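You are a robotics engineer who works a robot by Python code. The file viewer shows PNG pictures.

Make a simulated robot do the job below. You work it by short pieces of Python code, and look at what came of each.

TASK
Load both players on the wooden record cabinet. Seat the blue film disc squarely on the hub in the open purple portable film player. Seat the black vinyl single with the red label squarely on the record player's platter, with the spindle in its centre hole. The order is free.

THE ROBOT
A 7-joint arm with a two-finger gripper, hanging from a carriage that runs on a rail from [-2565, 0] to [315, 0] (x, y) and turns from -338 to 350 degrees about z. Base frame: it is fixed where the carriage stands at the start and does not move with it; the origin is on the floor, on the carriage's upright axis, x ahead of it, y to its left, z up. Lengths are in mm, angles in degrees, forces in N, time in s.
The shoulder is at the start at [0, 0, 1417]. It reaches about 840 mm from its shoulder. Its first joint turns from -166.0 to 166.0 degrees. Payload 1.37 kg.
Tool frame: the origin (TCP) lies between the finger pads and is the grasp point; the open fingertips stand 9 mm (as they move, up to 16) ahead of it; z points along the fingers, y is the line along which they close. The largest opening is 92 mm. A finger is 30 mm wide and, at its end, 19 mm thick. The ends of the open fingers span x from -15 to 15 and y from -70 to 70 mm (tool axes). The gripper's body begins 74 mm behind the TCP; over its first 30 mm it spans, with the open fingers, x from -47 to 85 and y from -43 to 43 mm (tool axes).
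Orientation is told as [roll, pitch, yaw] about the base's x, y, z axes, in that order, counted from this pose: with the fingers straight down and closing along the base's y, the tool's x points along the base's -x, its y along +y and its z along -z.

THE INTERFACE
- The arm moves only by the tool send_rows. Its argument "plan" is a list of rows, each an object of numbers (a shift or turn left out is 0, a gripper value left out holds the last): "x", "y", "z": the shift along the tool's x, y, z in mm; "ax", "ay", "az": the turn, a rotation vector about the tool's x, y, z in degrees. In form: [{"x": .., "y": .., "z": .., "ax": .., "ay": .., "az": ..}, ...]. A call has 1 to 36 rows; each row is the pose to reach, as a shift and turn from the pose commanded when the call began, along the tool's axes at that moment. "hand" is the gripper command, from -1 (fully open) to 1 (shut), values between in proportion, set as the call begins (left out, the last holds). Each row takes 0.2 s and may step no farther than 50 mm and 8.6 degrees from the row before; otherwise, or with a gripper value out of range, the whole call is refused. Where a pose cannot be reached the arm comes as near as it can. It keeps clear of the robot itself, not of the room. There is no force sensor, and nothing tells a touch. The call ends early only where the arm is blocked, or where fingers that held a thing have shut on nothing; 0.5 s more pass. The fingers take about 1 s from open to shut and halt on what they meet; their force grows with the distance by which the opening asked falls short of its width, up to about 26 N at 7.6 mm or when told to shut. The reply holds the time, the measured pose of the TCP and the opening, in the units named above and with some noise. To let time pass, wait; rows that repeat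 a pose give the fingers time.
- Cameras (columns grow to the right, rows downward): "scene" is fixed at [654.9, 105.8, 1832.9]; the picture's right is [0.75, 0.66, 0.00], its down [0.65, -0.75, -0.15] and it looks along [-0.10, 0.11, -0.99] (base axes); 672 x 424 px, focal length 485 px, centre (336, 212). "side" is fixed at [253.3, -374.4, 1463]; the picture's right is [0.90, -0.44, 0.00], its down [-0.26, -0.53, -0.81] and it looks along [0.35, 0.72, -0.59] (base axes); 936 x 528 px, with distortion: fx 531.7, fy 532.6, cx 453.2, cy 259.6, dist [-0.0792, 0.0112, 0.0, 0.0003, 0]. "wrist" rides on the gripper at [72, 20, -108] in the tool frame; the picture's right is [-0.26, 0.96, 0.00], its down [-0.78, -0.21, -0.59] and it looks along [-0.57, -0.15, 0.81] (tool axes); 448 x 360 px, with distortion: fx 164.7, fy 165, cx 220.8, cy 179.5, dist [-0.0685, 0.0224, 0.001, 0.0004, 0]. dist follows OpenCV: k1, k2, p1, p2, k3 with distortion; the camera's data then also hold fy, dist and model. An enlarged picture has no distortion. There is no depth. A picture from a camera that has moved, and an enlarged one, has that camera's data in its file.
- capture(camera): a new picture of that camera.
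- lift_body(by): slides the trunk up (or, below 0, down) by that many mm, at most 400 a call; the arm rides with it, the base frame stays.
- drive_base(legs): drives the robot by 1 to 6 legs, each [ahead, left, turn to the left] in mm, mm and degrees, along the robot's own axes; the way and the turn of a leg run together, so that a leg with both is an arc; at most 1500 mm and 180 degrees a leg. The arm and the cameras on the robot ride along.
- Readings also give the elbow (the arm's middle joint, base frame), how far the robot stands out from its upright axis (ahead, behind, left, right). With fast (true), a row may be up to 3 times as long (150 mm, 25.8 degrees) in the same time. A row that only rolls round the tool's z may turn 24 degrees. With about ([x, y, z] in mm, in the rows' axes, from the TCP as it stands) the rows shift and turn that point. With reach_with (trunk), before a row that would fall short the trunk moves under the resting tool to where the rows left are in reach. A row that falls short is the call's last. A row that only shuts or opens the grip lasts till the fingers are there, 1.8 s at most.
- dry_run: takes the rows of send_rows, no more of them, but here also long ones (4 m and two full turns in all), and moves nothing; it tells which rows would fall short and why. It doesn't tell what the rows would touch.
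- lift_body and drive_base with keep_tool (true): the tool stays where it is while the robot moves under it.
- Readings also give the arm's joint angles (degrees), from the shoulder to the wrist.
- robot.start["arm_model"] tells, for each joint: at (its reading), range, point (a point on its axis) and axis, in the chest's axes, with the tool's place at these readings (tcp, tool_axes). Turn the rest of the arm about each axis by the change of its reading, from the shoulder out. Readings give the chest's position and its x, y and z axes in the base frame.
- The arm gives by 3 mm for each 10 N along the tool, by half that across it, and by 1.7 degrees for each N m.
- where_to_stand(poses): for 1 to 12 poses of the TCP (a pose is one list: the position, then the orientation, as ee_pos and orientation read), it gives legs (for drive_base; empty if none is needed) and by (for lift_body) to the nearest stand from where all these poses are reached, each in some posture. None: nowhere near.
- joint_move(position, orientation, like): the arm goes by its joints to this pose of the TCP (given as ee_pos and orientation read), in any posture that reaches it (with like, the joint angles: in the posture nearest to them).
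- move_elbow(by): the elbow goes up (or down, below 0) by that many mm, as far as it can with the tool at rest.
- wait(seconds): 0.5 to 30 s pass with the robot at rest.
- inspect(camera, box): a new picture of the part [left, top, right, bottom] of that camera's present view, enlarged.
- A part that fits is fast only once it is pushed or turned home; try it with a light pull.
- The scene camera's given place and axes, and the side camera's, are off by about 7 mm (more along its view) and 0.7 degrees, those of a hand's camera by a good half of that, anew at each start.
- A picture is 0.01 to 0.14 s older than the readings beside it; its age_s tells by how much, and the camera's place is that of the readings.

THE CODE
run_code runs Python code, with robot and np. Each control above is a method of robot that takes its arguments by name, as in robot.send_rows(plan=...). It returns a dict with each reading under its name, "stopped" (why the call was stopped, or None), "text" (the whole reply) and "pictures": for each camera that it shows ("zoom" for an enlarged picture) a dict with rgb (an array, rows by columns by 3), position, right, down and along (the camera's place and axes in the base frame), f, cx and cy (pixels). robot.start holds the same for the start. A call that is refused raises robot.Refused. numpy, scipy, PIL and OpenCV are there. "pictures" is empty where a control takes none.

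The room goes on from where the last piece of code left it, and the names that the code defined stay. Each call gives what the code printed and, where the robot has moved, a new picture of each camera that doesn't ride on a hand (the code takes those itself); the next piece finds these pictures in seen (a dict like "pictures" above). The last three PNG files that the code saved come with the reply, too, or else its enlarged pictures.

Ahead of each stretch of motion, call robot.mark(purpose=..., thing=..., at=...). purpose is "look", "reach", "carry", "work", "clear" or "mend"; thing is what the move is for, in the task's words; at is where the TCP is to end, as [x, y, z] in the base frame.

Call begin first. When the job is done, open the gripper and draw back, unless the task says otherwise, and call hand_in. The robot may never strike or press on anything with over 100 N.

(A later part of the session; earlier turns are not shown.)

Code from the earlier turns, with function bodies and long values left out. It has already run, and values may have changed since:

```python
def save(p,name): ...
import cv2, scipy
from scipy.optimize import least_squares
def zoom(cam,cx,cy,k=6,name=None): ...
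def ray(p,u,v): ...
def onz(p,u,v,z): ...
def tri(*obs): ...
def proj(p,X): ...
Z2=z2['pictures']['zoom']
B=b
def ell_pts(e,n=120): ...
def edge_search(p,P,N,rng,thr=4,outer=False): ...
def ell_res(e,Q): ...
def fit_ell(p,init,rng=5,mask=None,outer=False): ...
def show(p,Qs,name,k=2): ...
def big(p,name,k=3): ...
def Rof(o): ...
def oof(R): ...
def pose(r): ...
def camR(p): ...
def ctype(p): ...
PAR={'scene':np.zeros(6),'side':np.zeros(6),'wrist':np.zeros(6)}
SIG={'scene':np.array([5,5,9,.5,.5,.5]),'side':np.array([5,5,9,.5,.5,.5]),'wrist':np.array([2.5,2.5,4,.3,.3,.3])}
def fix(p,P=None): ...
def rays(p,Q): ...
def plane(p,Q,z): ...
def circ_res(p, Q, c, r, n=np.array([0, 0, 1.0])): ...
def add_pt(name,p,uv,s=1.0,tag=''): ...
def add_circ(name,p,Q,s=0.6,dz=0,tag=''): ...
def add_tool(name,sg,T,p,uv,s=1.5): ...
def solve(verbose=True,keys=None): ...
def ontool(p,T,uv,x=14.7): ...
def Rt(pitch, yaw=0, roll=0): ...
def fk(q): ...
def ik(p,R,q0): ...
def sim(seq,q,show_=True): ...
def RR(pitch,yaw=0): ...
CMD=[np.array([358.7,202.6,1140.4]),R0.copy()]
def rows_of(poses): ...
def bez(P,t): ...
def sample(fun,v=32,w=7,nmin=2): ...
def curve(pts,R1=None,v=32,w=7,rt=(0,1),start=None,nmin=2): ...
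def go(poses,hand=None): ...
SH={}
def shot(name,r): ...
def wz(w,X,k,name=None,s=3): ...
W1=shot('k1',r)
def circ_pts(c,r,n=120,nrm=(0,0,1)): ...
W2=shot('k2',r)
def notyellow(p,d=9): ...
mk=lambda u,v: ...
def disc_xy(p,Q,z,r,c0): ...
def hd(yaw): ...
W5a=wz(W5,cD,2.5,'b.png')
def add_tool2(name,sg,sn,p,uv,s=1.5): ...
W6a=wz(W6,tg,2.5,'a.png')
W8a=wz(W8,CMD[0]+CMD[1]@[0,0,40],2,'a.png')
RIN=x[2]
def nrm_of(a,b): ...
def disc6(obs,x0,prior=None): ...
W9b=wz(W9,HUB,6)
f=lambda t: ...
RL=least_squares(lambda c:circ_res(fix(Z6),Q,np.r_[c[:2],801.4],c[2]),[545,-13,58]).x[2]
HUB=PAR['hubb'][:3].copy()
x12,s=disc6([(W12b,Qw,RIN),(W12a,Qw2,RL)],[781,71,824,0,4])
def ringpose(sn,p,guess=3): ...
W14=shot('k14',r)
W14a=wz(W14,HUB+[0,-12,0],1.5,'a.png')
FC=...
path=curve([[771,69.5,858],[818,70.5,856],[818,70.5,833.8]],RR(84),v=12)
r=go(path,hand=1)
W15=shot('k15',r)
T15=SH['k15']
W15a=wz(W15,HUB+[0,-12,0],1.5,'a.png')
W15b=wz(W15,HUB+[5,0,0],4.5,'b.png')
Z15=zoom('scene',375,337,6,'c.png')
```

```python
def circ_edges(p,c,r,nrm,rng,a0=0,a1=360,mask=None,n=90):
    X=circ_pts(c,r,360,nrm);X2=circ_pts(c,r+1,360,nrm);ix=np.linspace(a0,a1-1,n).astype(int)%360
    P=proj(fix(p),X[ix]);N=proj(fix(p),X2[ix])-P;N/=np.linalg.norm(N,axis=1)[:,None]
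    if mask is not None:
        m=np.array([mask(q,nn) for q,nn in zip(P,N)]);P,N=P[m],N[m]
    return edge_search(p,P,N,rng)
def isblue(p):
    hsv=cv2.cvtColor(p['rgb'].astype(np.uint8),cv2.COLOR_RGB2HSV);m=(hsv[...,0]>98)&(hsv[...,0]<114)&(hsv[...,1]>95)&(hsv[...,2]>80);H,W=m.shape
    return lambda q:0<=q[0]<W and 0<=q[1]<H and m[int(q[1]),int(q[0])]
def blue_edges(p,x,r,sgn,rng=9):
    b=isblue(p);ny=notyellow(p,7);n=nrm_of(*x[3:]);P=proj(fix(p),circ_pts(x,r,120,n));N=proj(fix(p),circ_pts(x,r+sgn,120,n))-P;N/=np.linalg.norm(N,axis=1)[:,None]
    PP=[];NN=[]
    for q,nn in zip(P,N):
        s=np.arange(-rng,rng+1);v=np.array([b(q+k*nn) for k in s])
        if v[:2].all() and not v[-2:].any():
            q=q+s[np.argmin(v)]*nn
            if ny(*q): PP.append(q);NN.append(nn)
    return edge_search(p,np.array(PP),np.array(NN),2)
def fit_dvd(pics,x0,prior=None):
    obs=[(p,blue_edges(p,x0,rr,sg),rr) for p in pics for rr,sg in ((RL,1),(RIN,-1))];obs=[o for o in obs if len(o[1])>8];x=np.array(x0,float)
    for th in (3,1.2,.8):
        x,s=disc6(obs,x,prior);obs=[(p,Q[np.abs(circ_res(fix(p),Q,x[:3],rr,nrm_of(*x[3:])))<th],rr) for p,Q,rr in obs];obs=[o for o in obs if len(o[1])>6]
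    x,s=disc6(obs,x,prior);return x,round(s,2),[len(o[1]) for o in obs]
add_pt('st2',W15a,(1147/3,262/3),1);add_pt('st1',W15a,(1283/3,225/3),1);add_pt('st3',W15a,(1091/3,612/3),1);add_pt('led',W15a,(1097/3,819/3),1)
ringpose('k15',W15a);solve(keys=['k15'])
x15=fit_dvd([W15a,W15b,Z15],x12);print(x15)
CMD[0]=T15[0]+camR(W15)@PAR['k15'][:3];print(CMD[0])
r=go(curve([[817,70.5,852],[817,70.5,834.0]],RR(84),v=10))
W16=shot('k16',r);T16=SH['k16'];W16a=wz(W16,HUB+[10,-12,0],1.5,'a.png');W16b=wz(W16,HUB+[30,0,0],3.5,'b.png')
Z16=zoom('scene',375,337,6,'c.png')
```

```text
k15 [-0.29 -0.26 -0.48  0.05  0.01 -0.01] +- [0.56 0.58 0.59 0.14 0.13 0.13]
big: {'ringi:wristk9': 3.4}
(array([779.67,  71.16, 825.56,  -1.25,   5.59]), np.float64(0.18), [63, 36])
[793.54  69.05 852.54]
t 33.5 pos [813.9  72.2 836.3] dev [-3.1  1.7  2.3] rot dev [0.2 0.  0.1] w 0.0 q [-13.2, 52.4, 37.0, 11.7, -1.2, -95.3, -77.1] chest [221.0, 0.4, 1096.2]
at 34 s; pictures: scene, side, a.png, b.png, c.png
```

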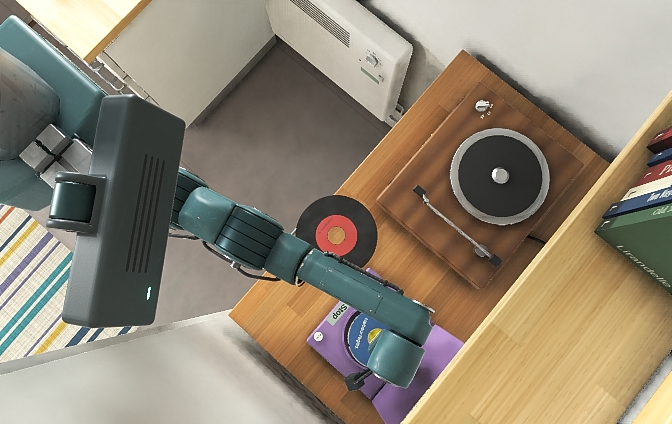

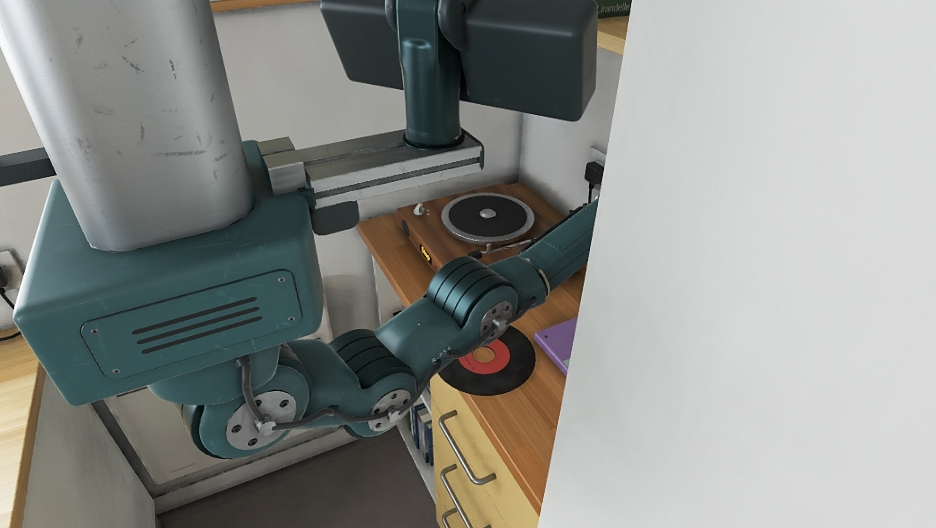

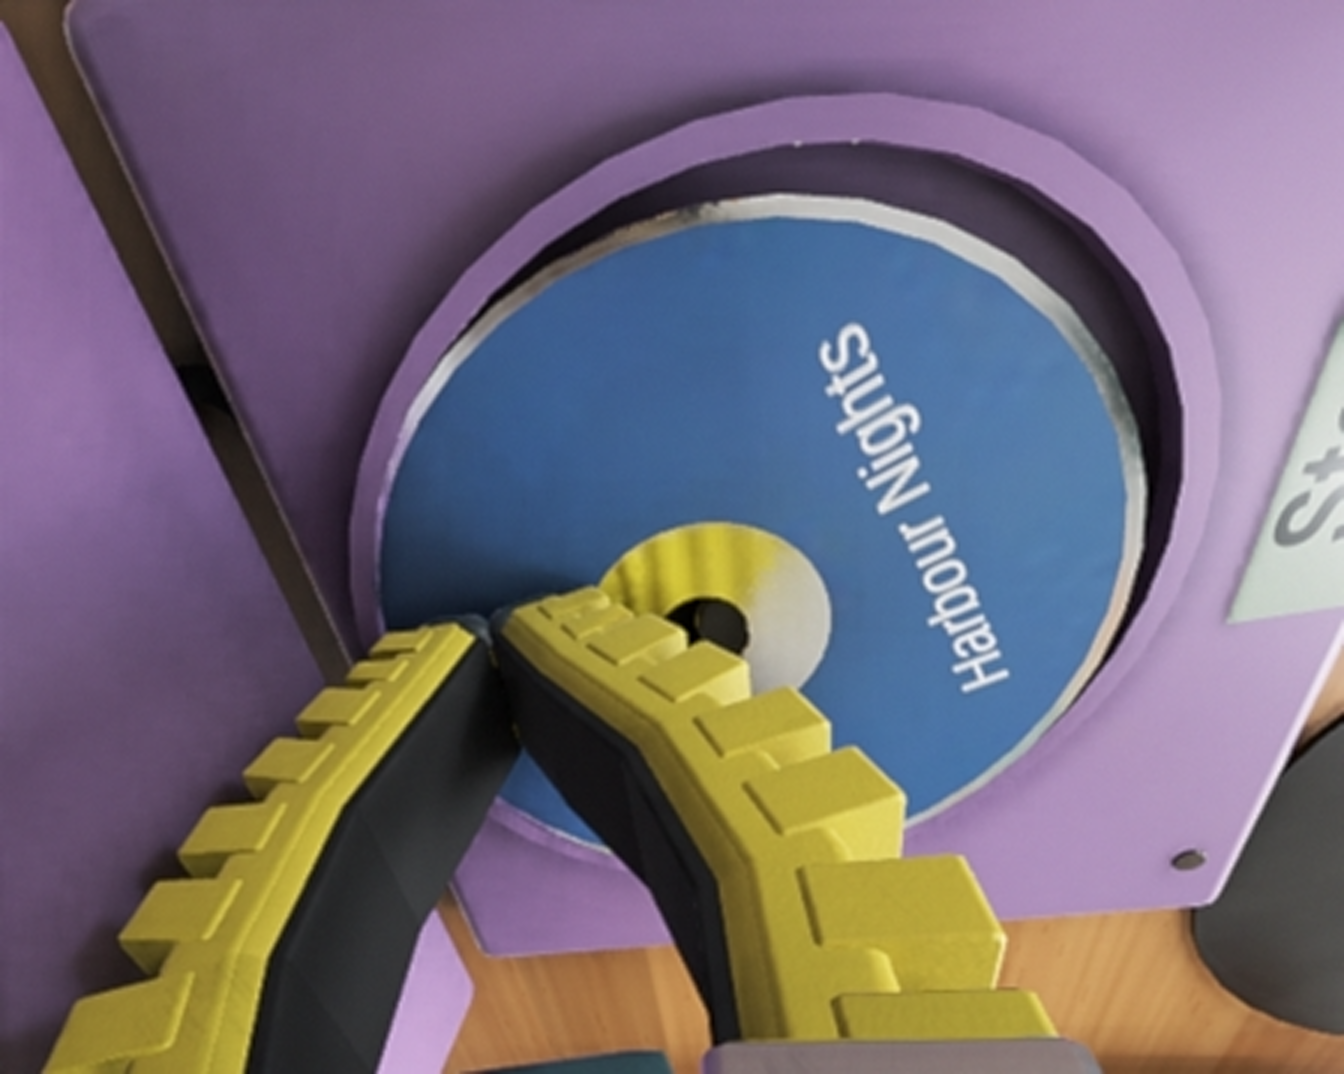

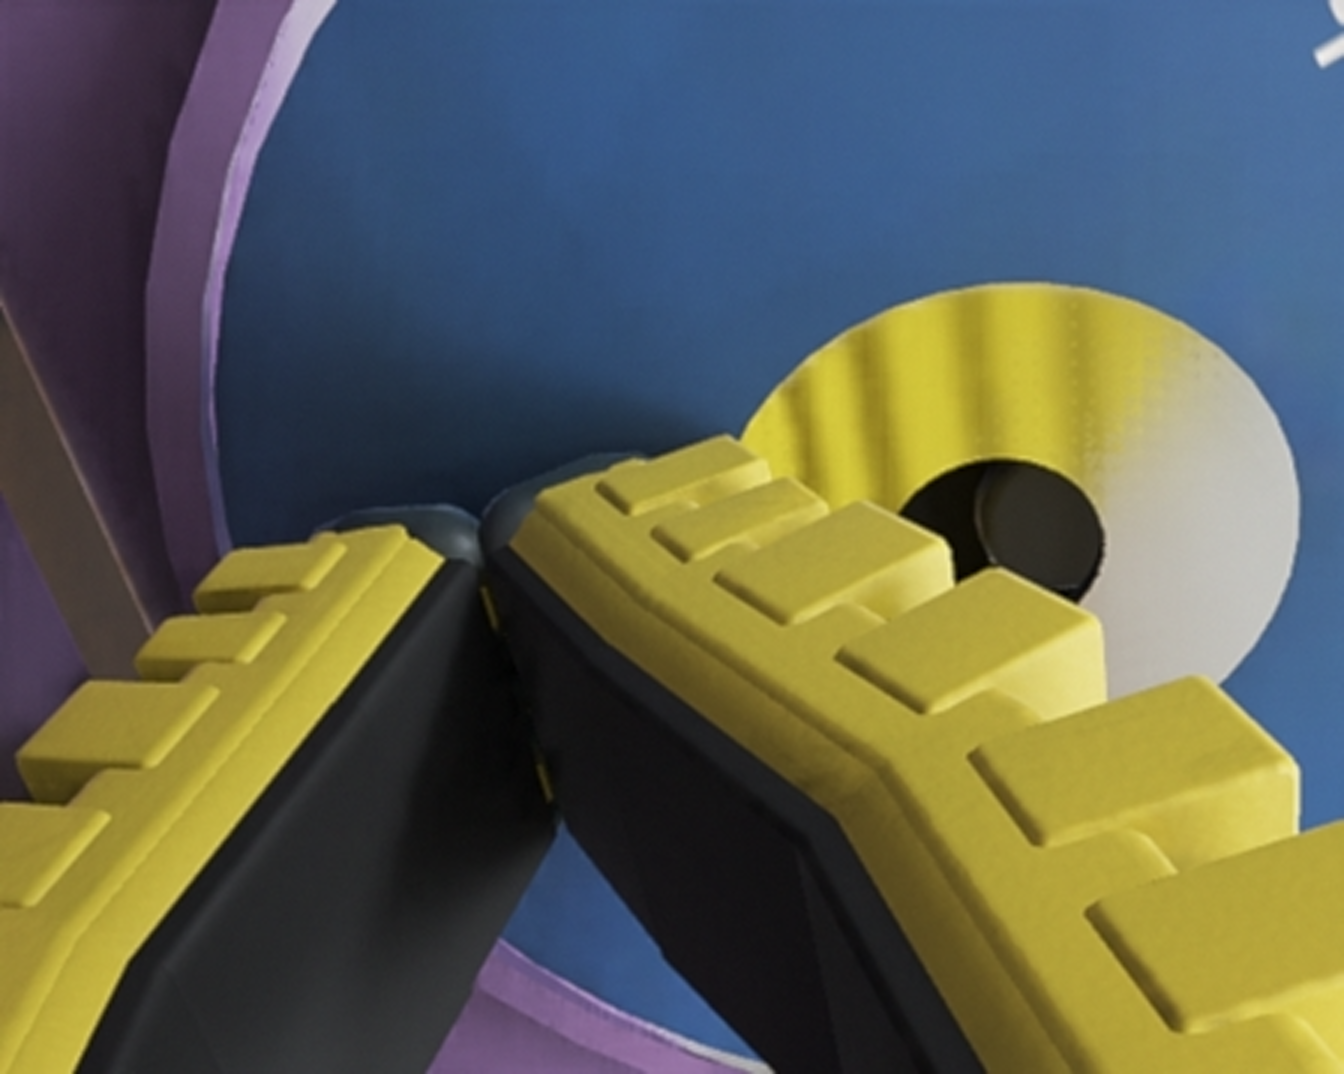

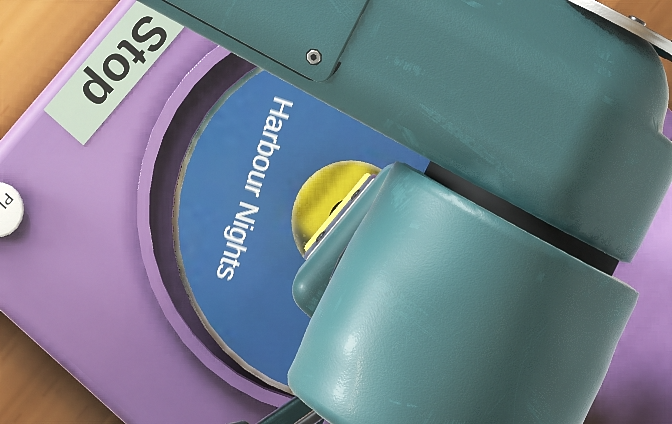

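```python
robot.mark(purpose='work',thing='blue film disc',at=[806,70,835])
r=go(curve([CMD[0]+[-10,-1.8,0]],v=1.8))
W17=shot('k17',r);T17=SH['k17'];W17a=wz(W17,HUB+[5,-12,0],1.5,'a.png');W17b=wz(W17,HUB+[15,0,0],3.5,'b.png')
Z17=zoom('scene',375,337,6,'c.png')
```

```text
t 35.6 pos [806.2  70.6 835.3] dev [-0.8  1.9  1.3] rot dev [ 0.2 -0.2 -0.1] w 0.0 q [-13.2, 47.2, 40.9, 15.6, -1.2, -97.6, -77.0] chest [221.8, 0.2, 1096.0]
at 36 s; pictures: scene, side, a.png, b.png, c.png
```

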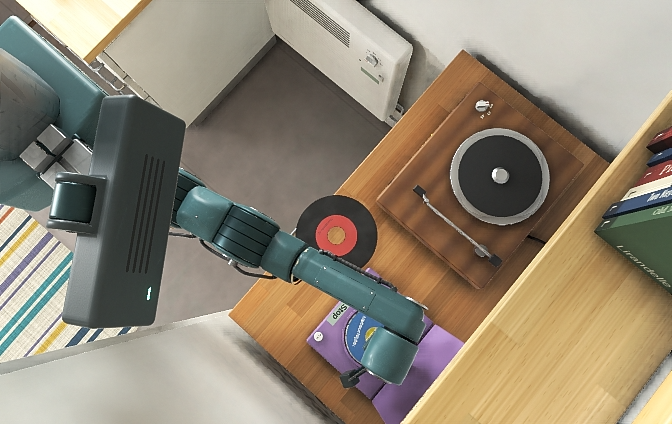

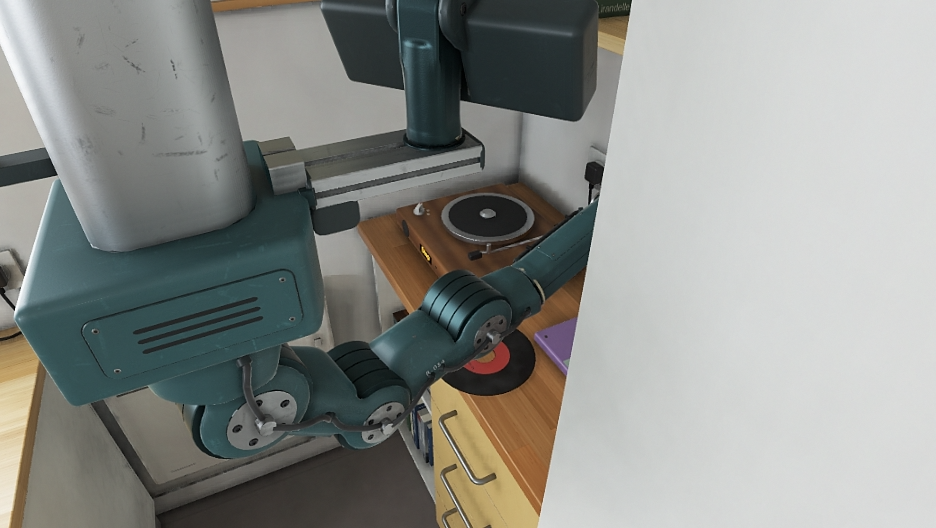

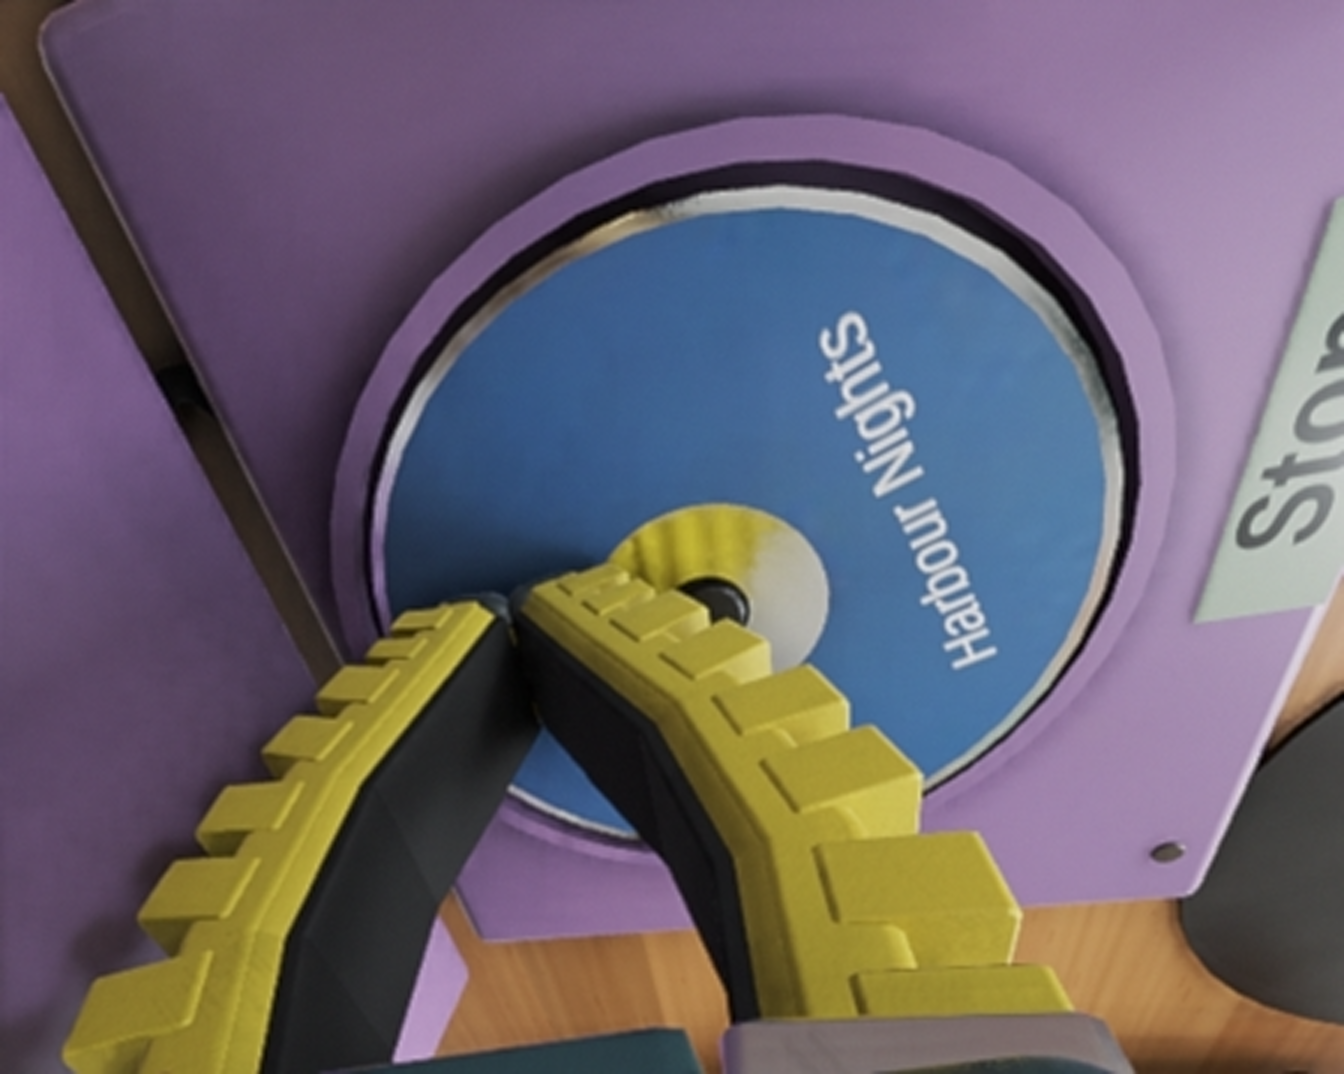

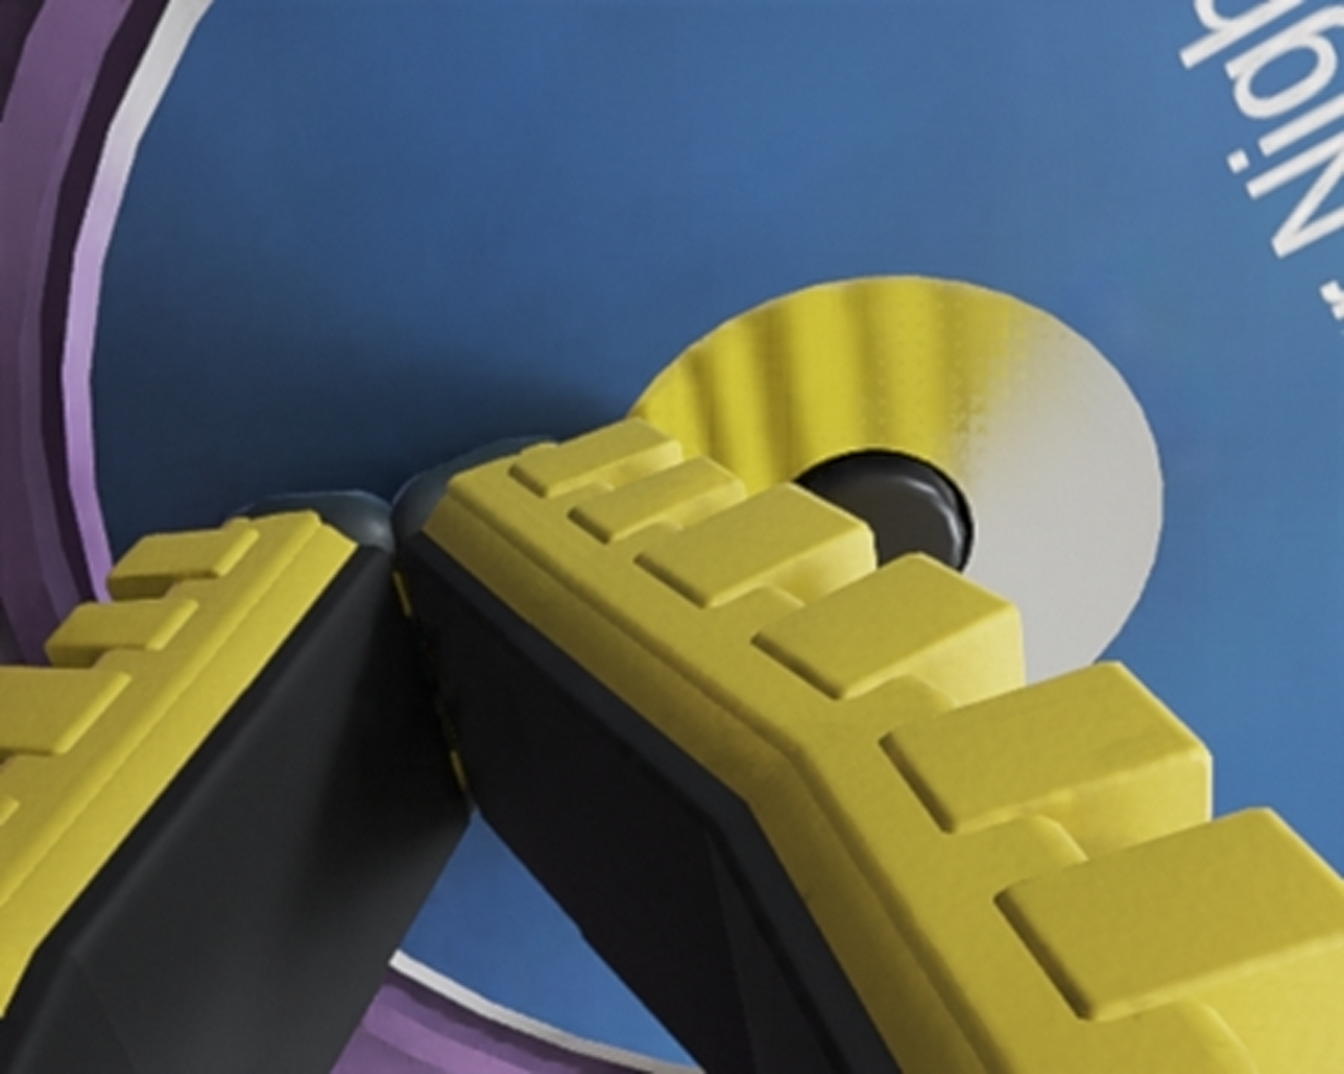

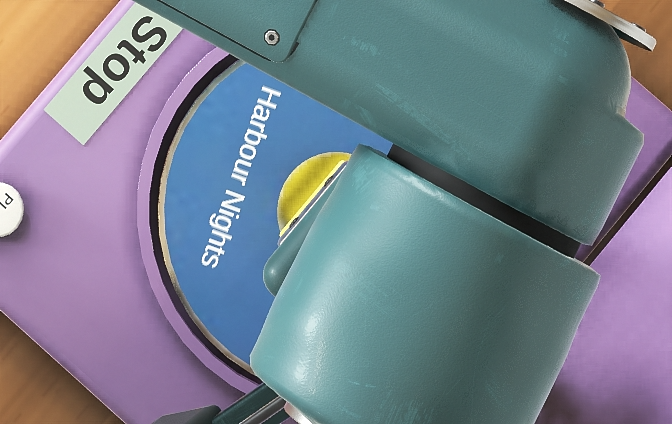

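```python
add_pt('st3',W17a,(1194/3,623/3),1);add_pt('led',W17a,(1168/3,852/3),1)
SIG['k17']=np.array([1,1,1,.15,.15,.15])
add_circ('ringi',W17a,np.array([(800,159),(920,177),(1030,243),(1105,340),(1138,470),(670,179),(540,240),(440,333),(385,430)])/3,1.)
solve(keys=['k17','hubb','ringb'])
x17=fit_dvd([W17a,W17b,Z17],np.array([774.3,70,821.5,0,1.]));print(x17)
print(T17[0]+camR(W17)@PAR['k17'][:3],CMD[0])
```

```text
k17 [-0.24  0.02 -0.95  0.05 -0.03 -0.01] +- [0.53 0.56 0.55 0.14 0.14 0.14]
hubb [774.5   70.35 818.8   16.96] +- [0.42 0.45 0.6  0.07]
ringb [774.5   70.39 817.72  66.82] +- [0.46 0.49 0.63 0.24]
big: {'ringi:wristk9': 3.3}
(array([774.89,  70.15, 822.68,   0.27,   2.52]), np.float64(0.21), [67, 24, 16, 30, 34])
[806.2   70.01 836.09] [807.   68.7 834. ]
at 36 s; pictures: none, as the robot has not moved
```

```python
robot.mark(purpose='work',thing='blue film disc',at=[774.5,70,835])
r=go(curve([[807,68.7,850],[775.5,69,850]],RR(90),v=10))
W18=shot('k18',r);T18=SH['k18'];W18a=wz(W18,HUB+[0,-12,0],1.5,'a.png');W18b=wz(W18,HUB,4,'b.png')
```

```text
t 37.2 pos [774.4  70.3 848.1] dev [-1.1  1.3 -1.9] rot dev [ 0.1 -0.3  0.1] w 0.0 q [-13.5, 44.5, 46.3, 15.6, 0.0, -106.1, -76.6] chest [221.1, 0.2, 1096.1]
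at 37 s; pictures: scene, side, a.png, b.png
```

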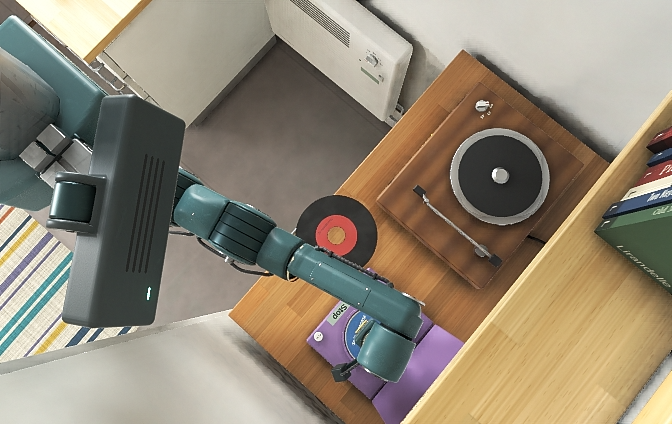

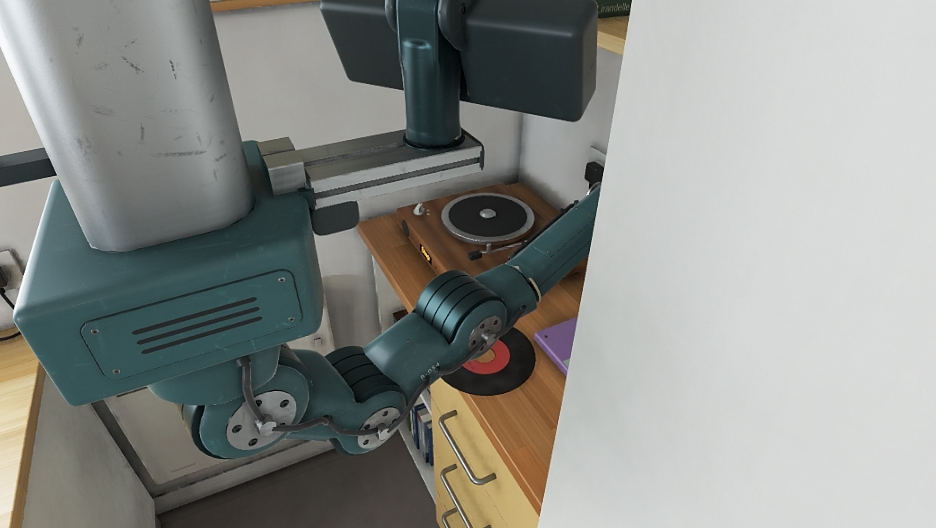

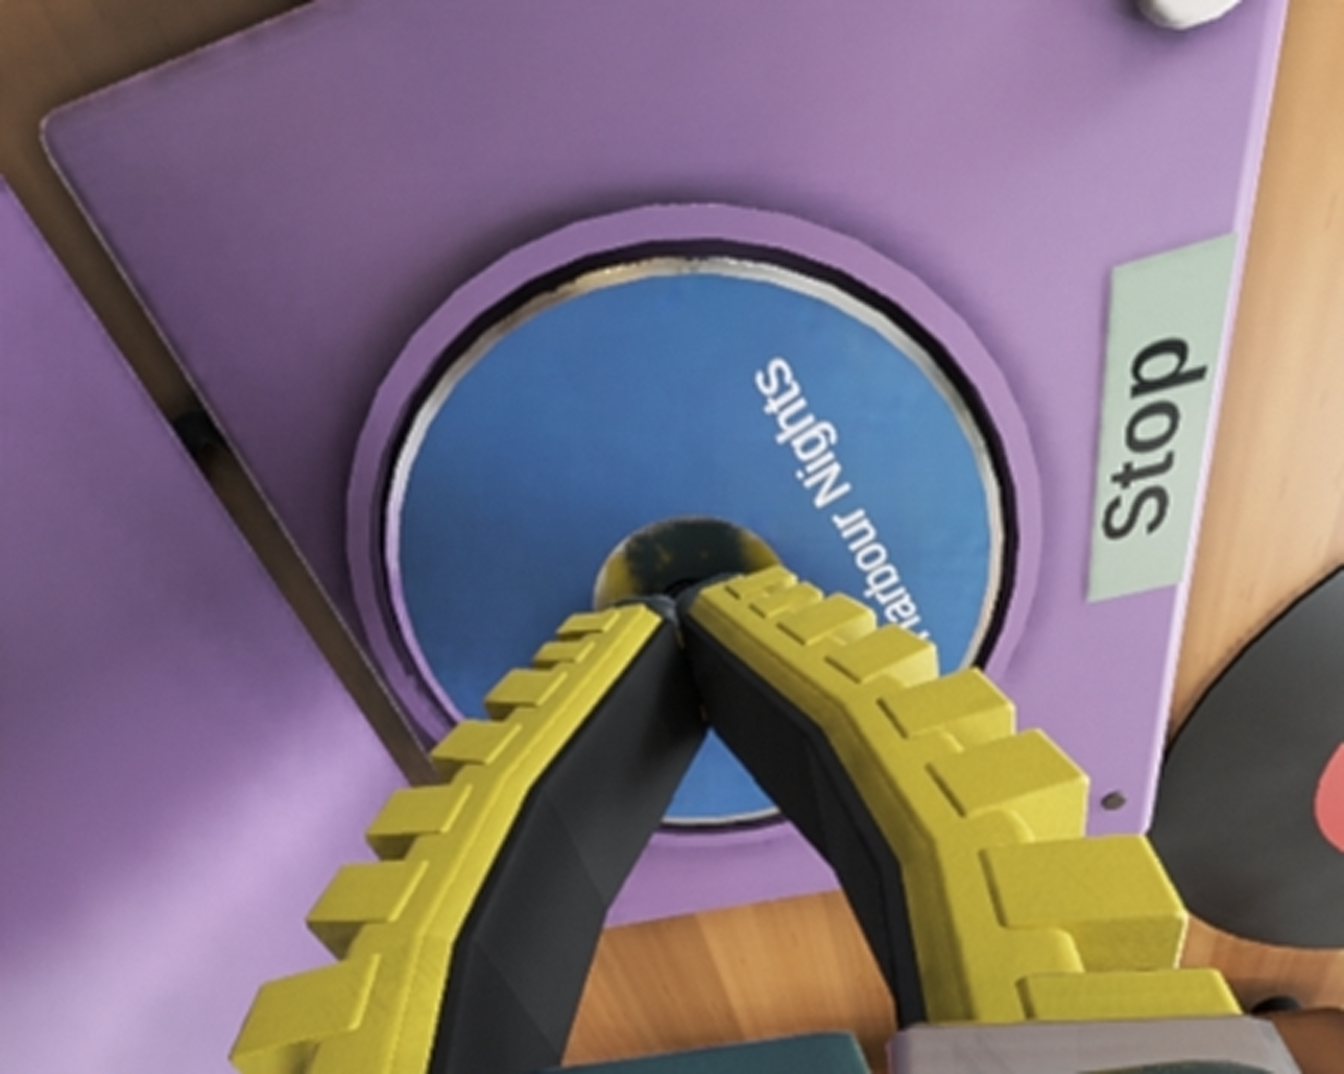

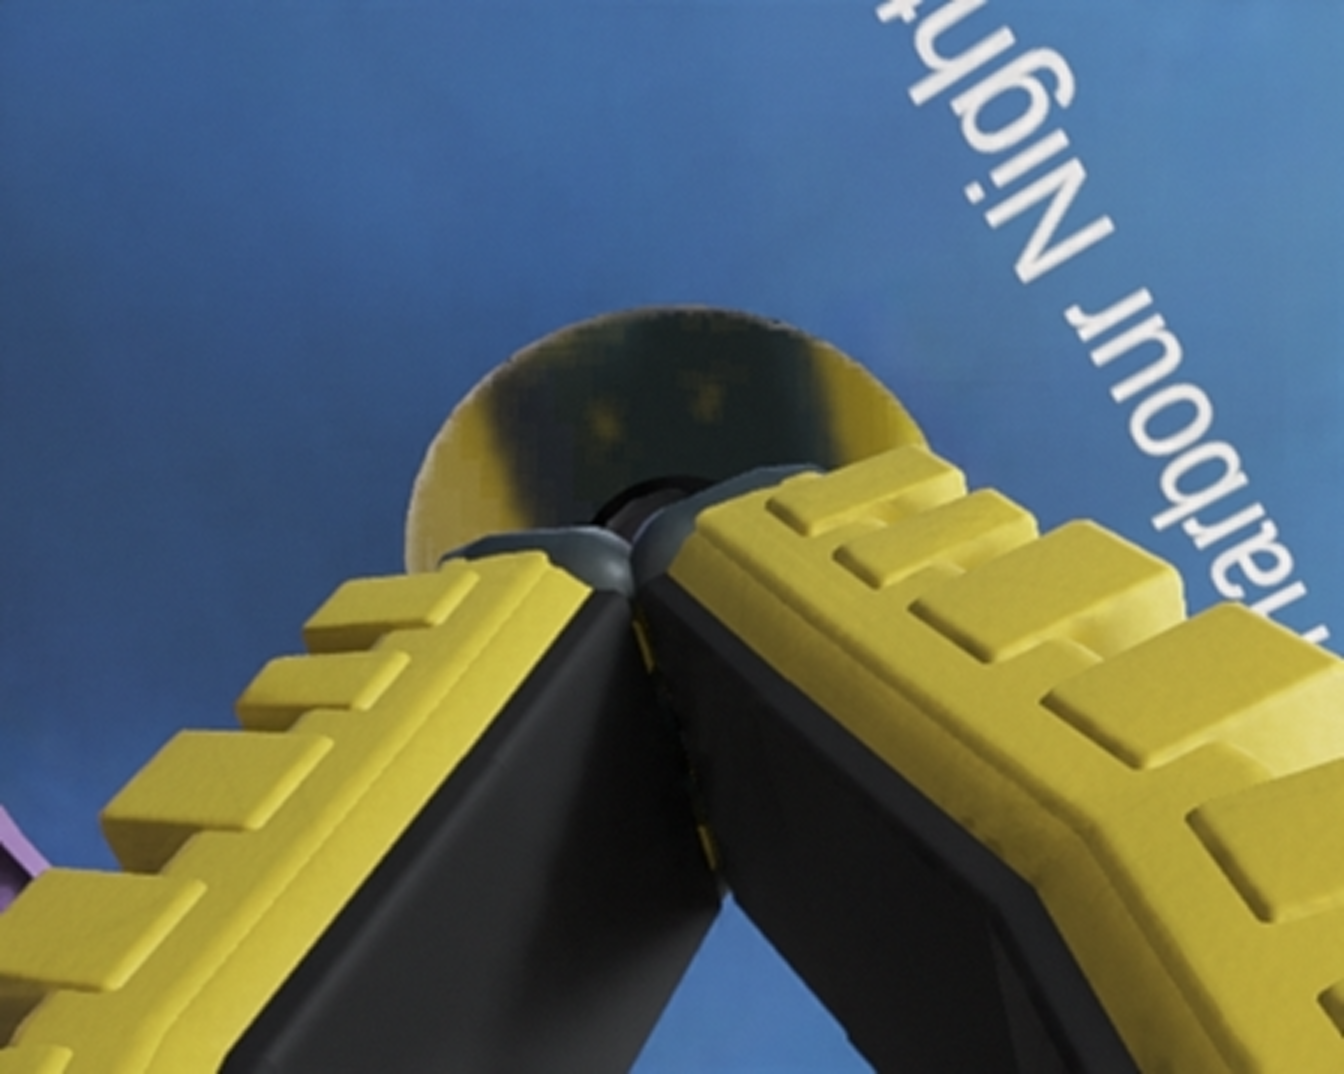

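```python
add_pt('st2',W18a,(1113/3,268/3),1);add_pt('st1',W18a,(1236/3,233/3),1);add_pt('st3',W18a,(1088/3,602/3),1);add_pt('led',W18a,(1113/3,800/3),1)
ringpose('k18',W18a,2.5);solve(keys=['k18'])
x18=fit_dvd([W18a,W18b],np.array([774.6,70,821.8,0,0.]));print(x18)
tt=T18[0]+camR(W18)@PAR['k18'][:3];print(tt)
tg=CMD[0]+np.array([774.5,70.2,831.0])-tt
r=go(curve([tg+[0,0,8],tg],v=4.5),hand=0.78)
W19=shot('k19',r);T19=SH['k19'];W19a=wz(W19,HUB+[0,-12,0],1.5,'a.png');W19b=wz(W19,HUB,4,'b.png')
```

```text
k18 [-0.44 -0.47 -0.13  0.02  0.   -0.04] +- [0.52 0.54 0.57 0.14 0.13 0.13]
big: {'ringi:wristk9': 3.3}
(array([774.38,  70.32, 822.76,   0.94,   1.01]), np.float64(0.34), [64, 12])
[774.71  69.75 847.93]
t 38.7 pos [774.3  69.9 835.4] dev [-0.99  0.45  2.33] rot dev [ 0.  -0.4 -0. ] w 11.5 q [-13.5, 43.0, 46.2, 16.0, 0.0, -104.9, -76.6] chest [221.3, -0.0, 1096.1]
at 39 s; pictures: scene, side, a.png, b.png
```

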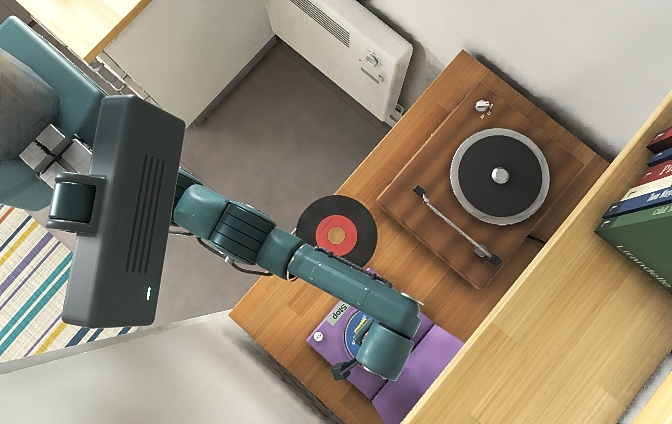

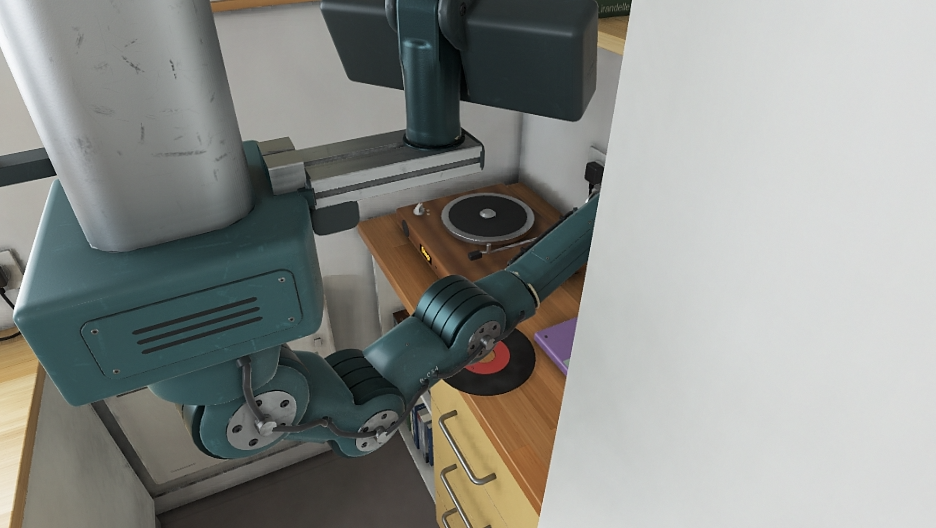

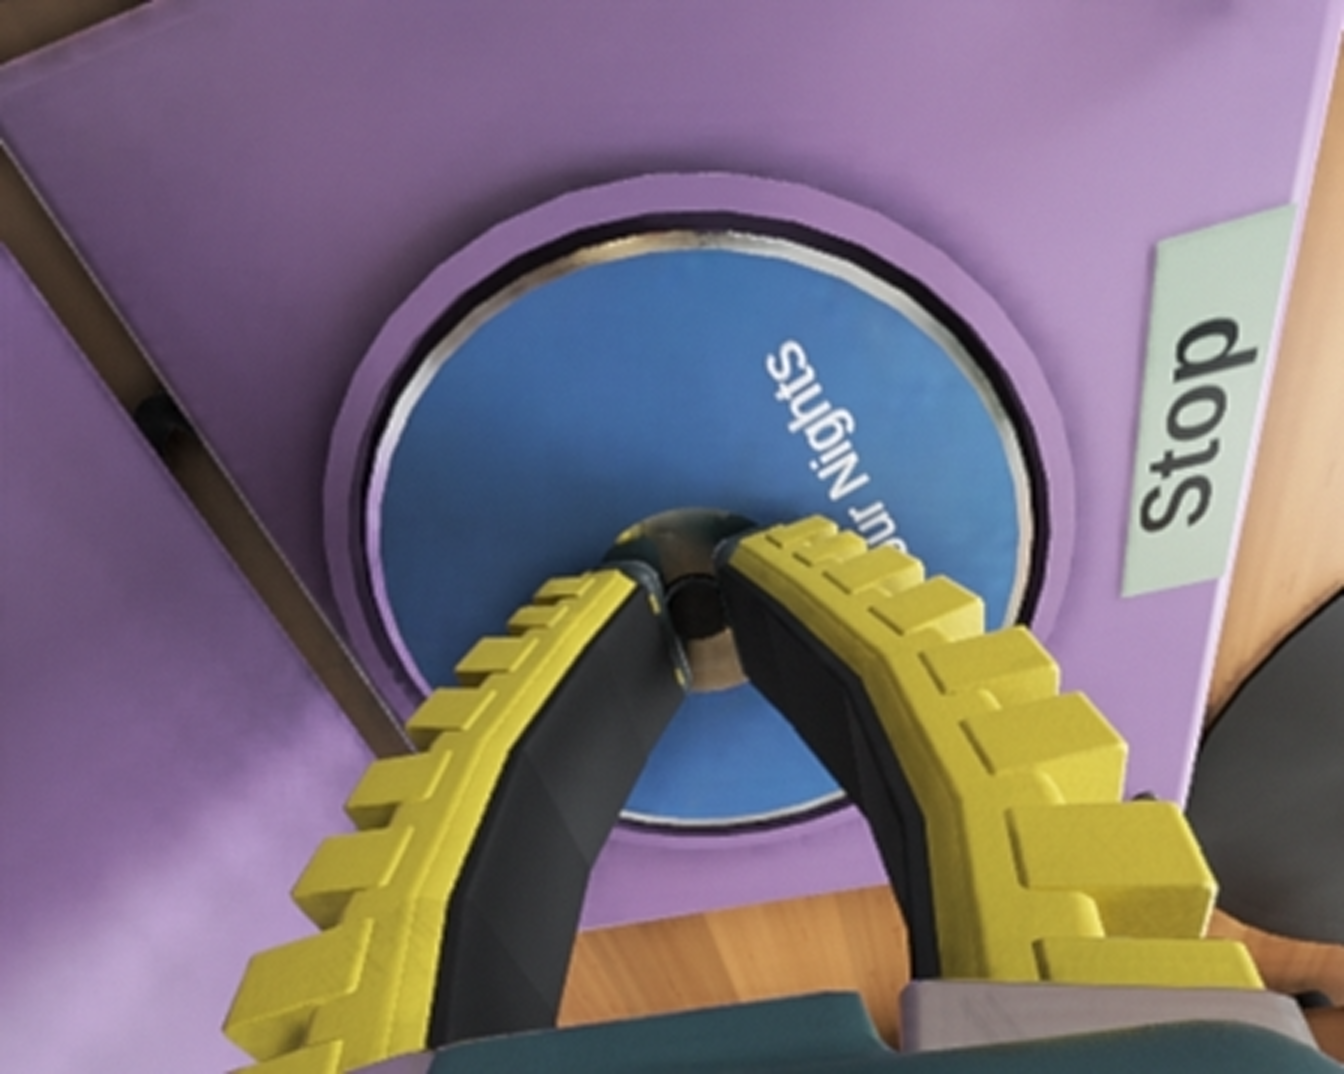

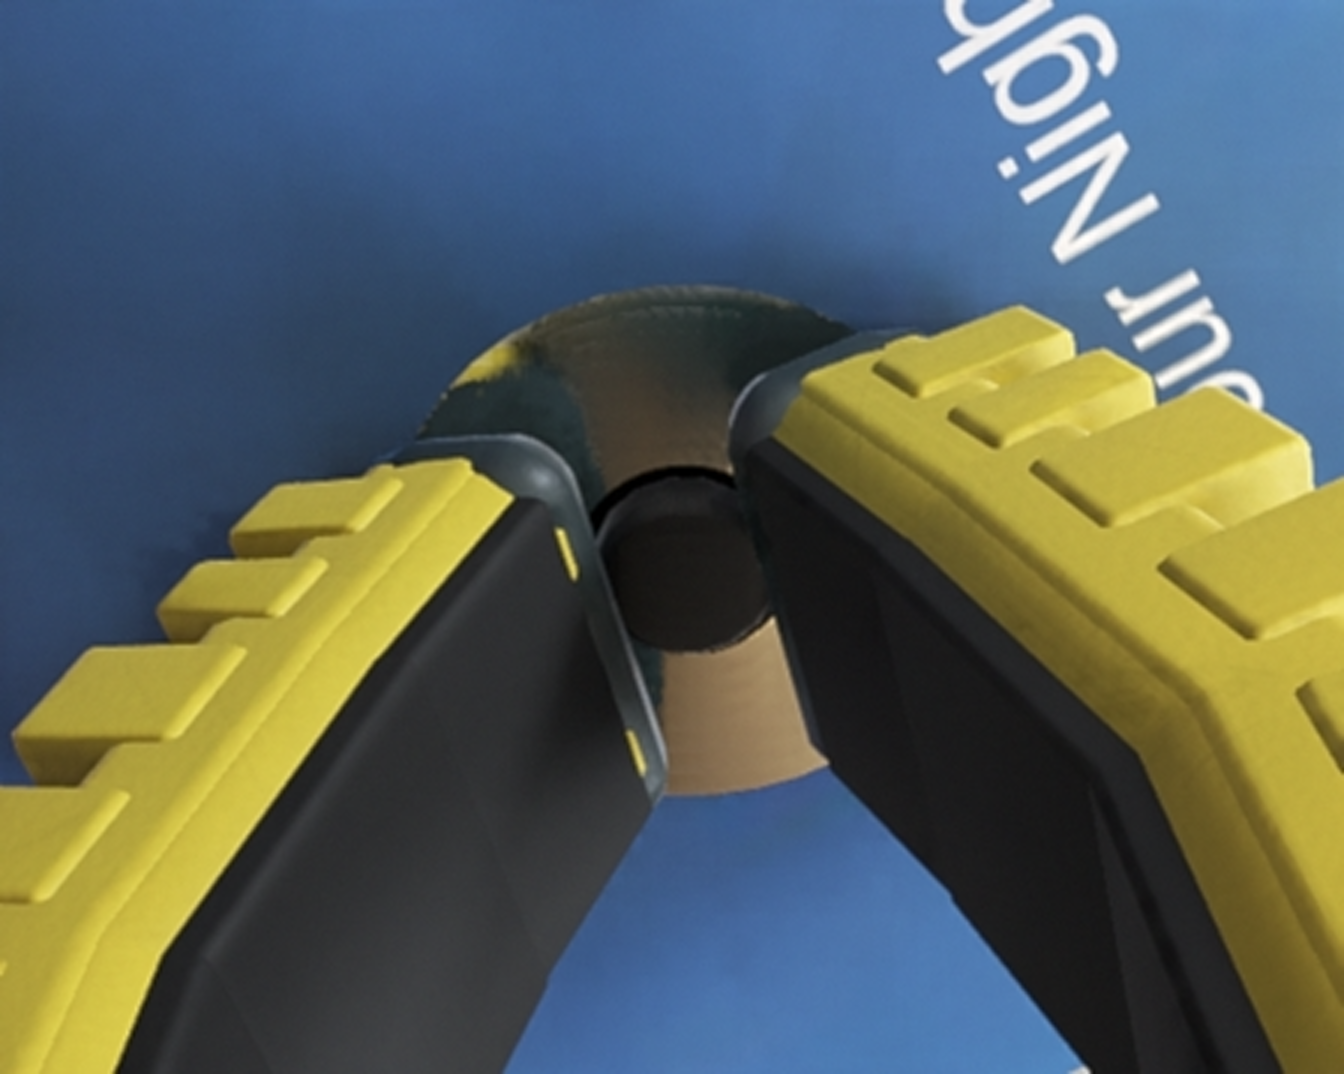

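```python
add_pt('st2',W19a,(1158/3,241/3),1);add_pt('st1',W19a,(1297/3,202/3),1);add_pt('st3',W19a,(1121/3,598/3),1)
ringpose('k19',W19a,2.5);solve(keys=['k19'])
x19=fit_dvd([W19a,W19b],np.array([774.6,70,821.8,0,0.]));print(x19)
print(T19[0]+camR(W19)@PAR['k19'][:3])
# hub base: top face and foot from the earlier close view
f=lambda Q,r_:least_squares(lambda z:circ_res(fix(W9b),np.array(Q)/3,np.r_[PAR['hubb'][:2],z[0]],z[1] if r_ is None else r_),[819,16.9]).x
print('base top far',f([(479,450),(490,385),(520,322),(483,530),(500,605),(565,750),(605,800)],None),'near top',f([(775,470),(797,560),(806,640),(800,720)],16.9),'foot',f([(790,470),(812,560),(822,640),(815,720)],16.9))
print('hub foot',f([(665,545),(680,600),(680,650)],6.5),'hub top',f([(518,570),(527,520),(530,635),(555,675)],6.2))
# disc thickness
g=lambda Q:least_squares(lambda z:circ_res(fix(W6a),np.array(Q)/3,np.r_[PAR['dvd2'][:2],z],60),[801.5]).x[0]
print('thick',g([(549,175),(630,490),(675,635)])-g([(573,175),(656,490),(698,635)]))
p=wz(W19,HUB+[0,0,3],6);big({'rgb':np.clip((p['rgb']/255.)**0.55*255,0,255)},'a.png')
```

```text
k19 [-0.38 -0.09 -0.39  0.01 -0.01  0.01] +- [0.49 0.51 0.57 0.14 0.14 0.13]
big: {'ringi:wristk9': 3.3}
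(array([773.99,  70.46, 821.28,  -0.33,  -0.03]), np.float64(0.23), [59, 27, 25])
[774.59  69.51 835.66]
base top far [819.46  16.79] near top [819.27  16.9 ] foot [818.35  16.9 ]
hub foot [820.33  16.9 ] hub top [828.92  16.9 ]
thick 2.181253499325976
at 39 s; pictures: a.png
```

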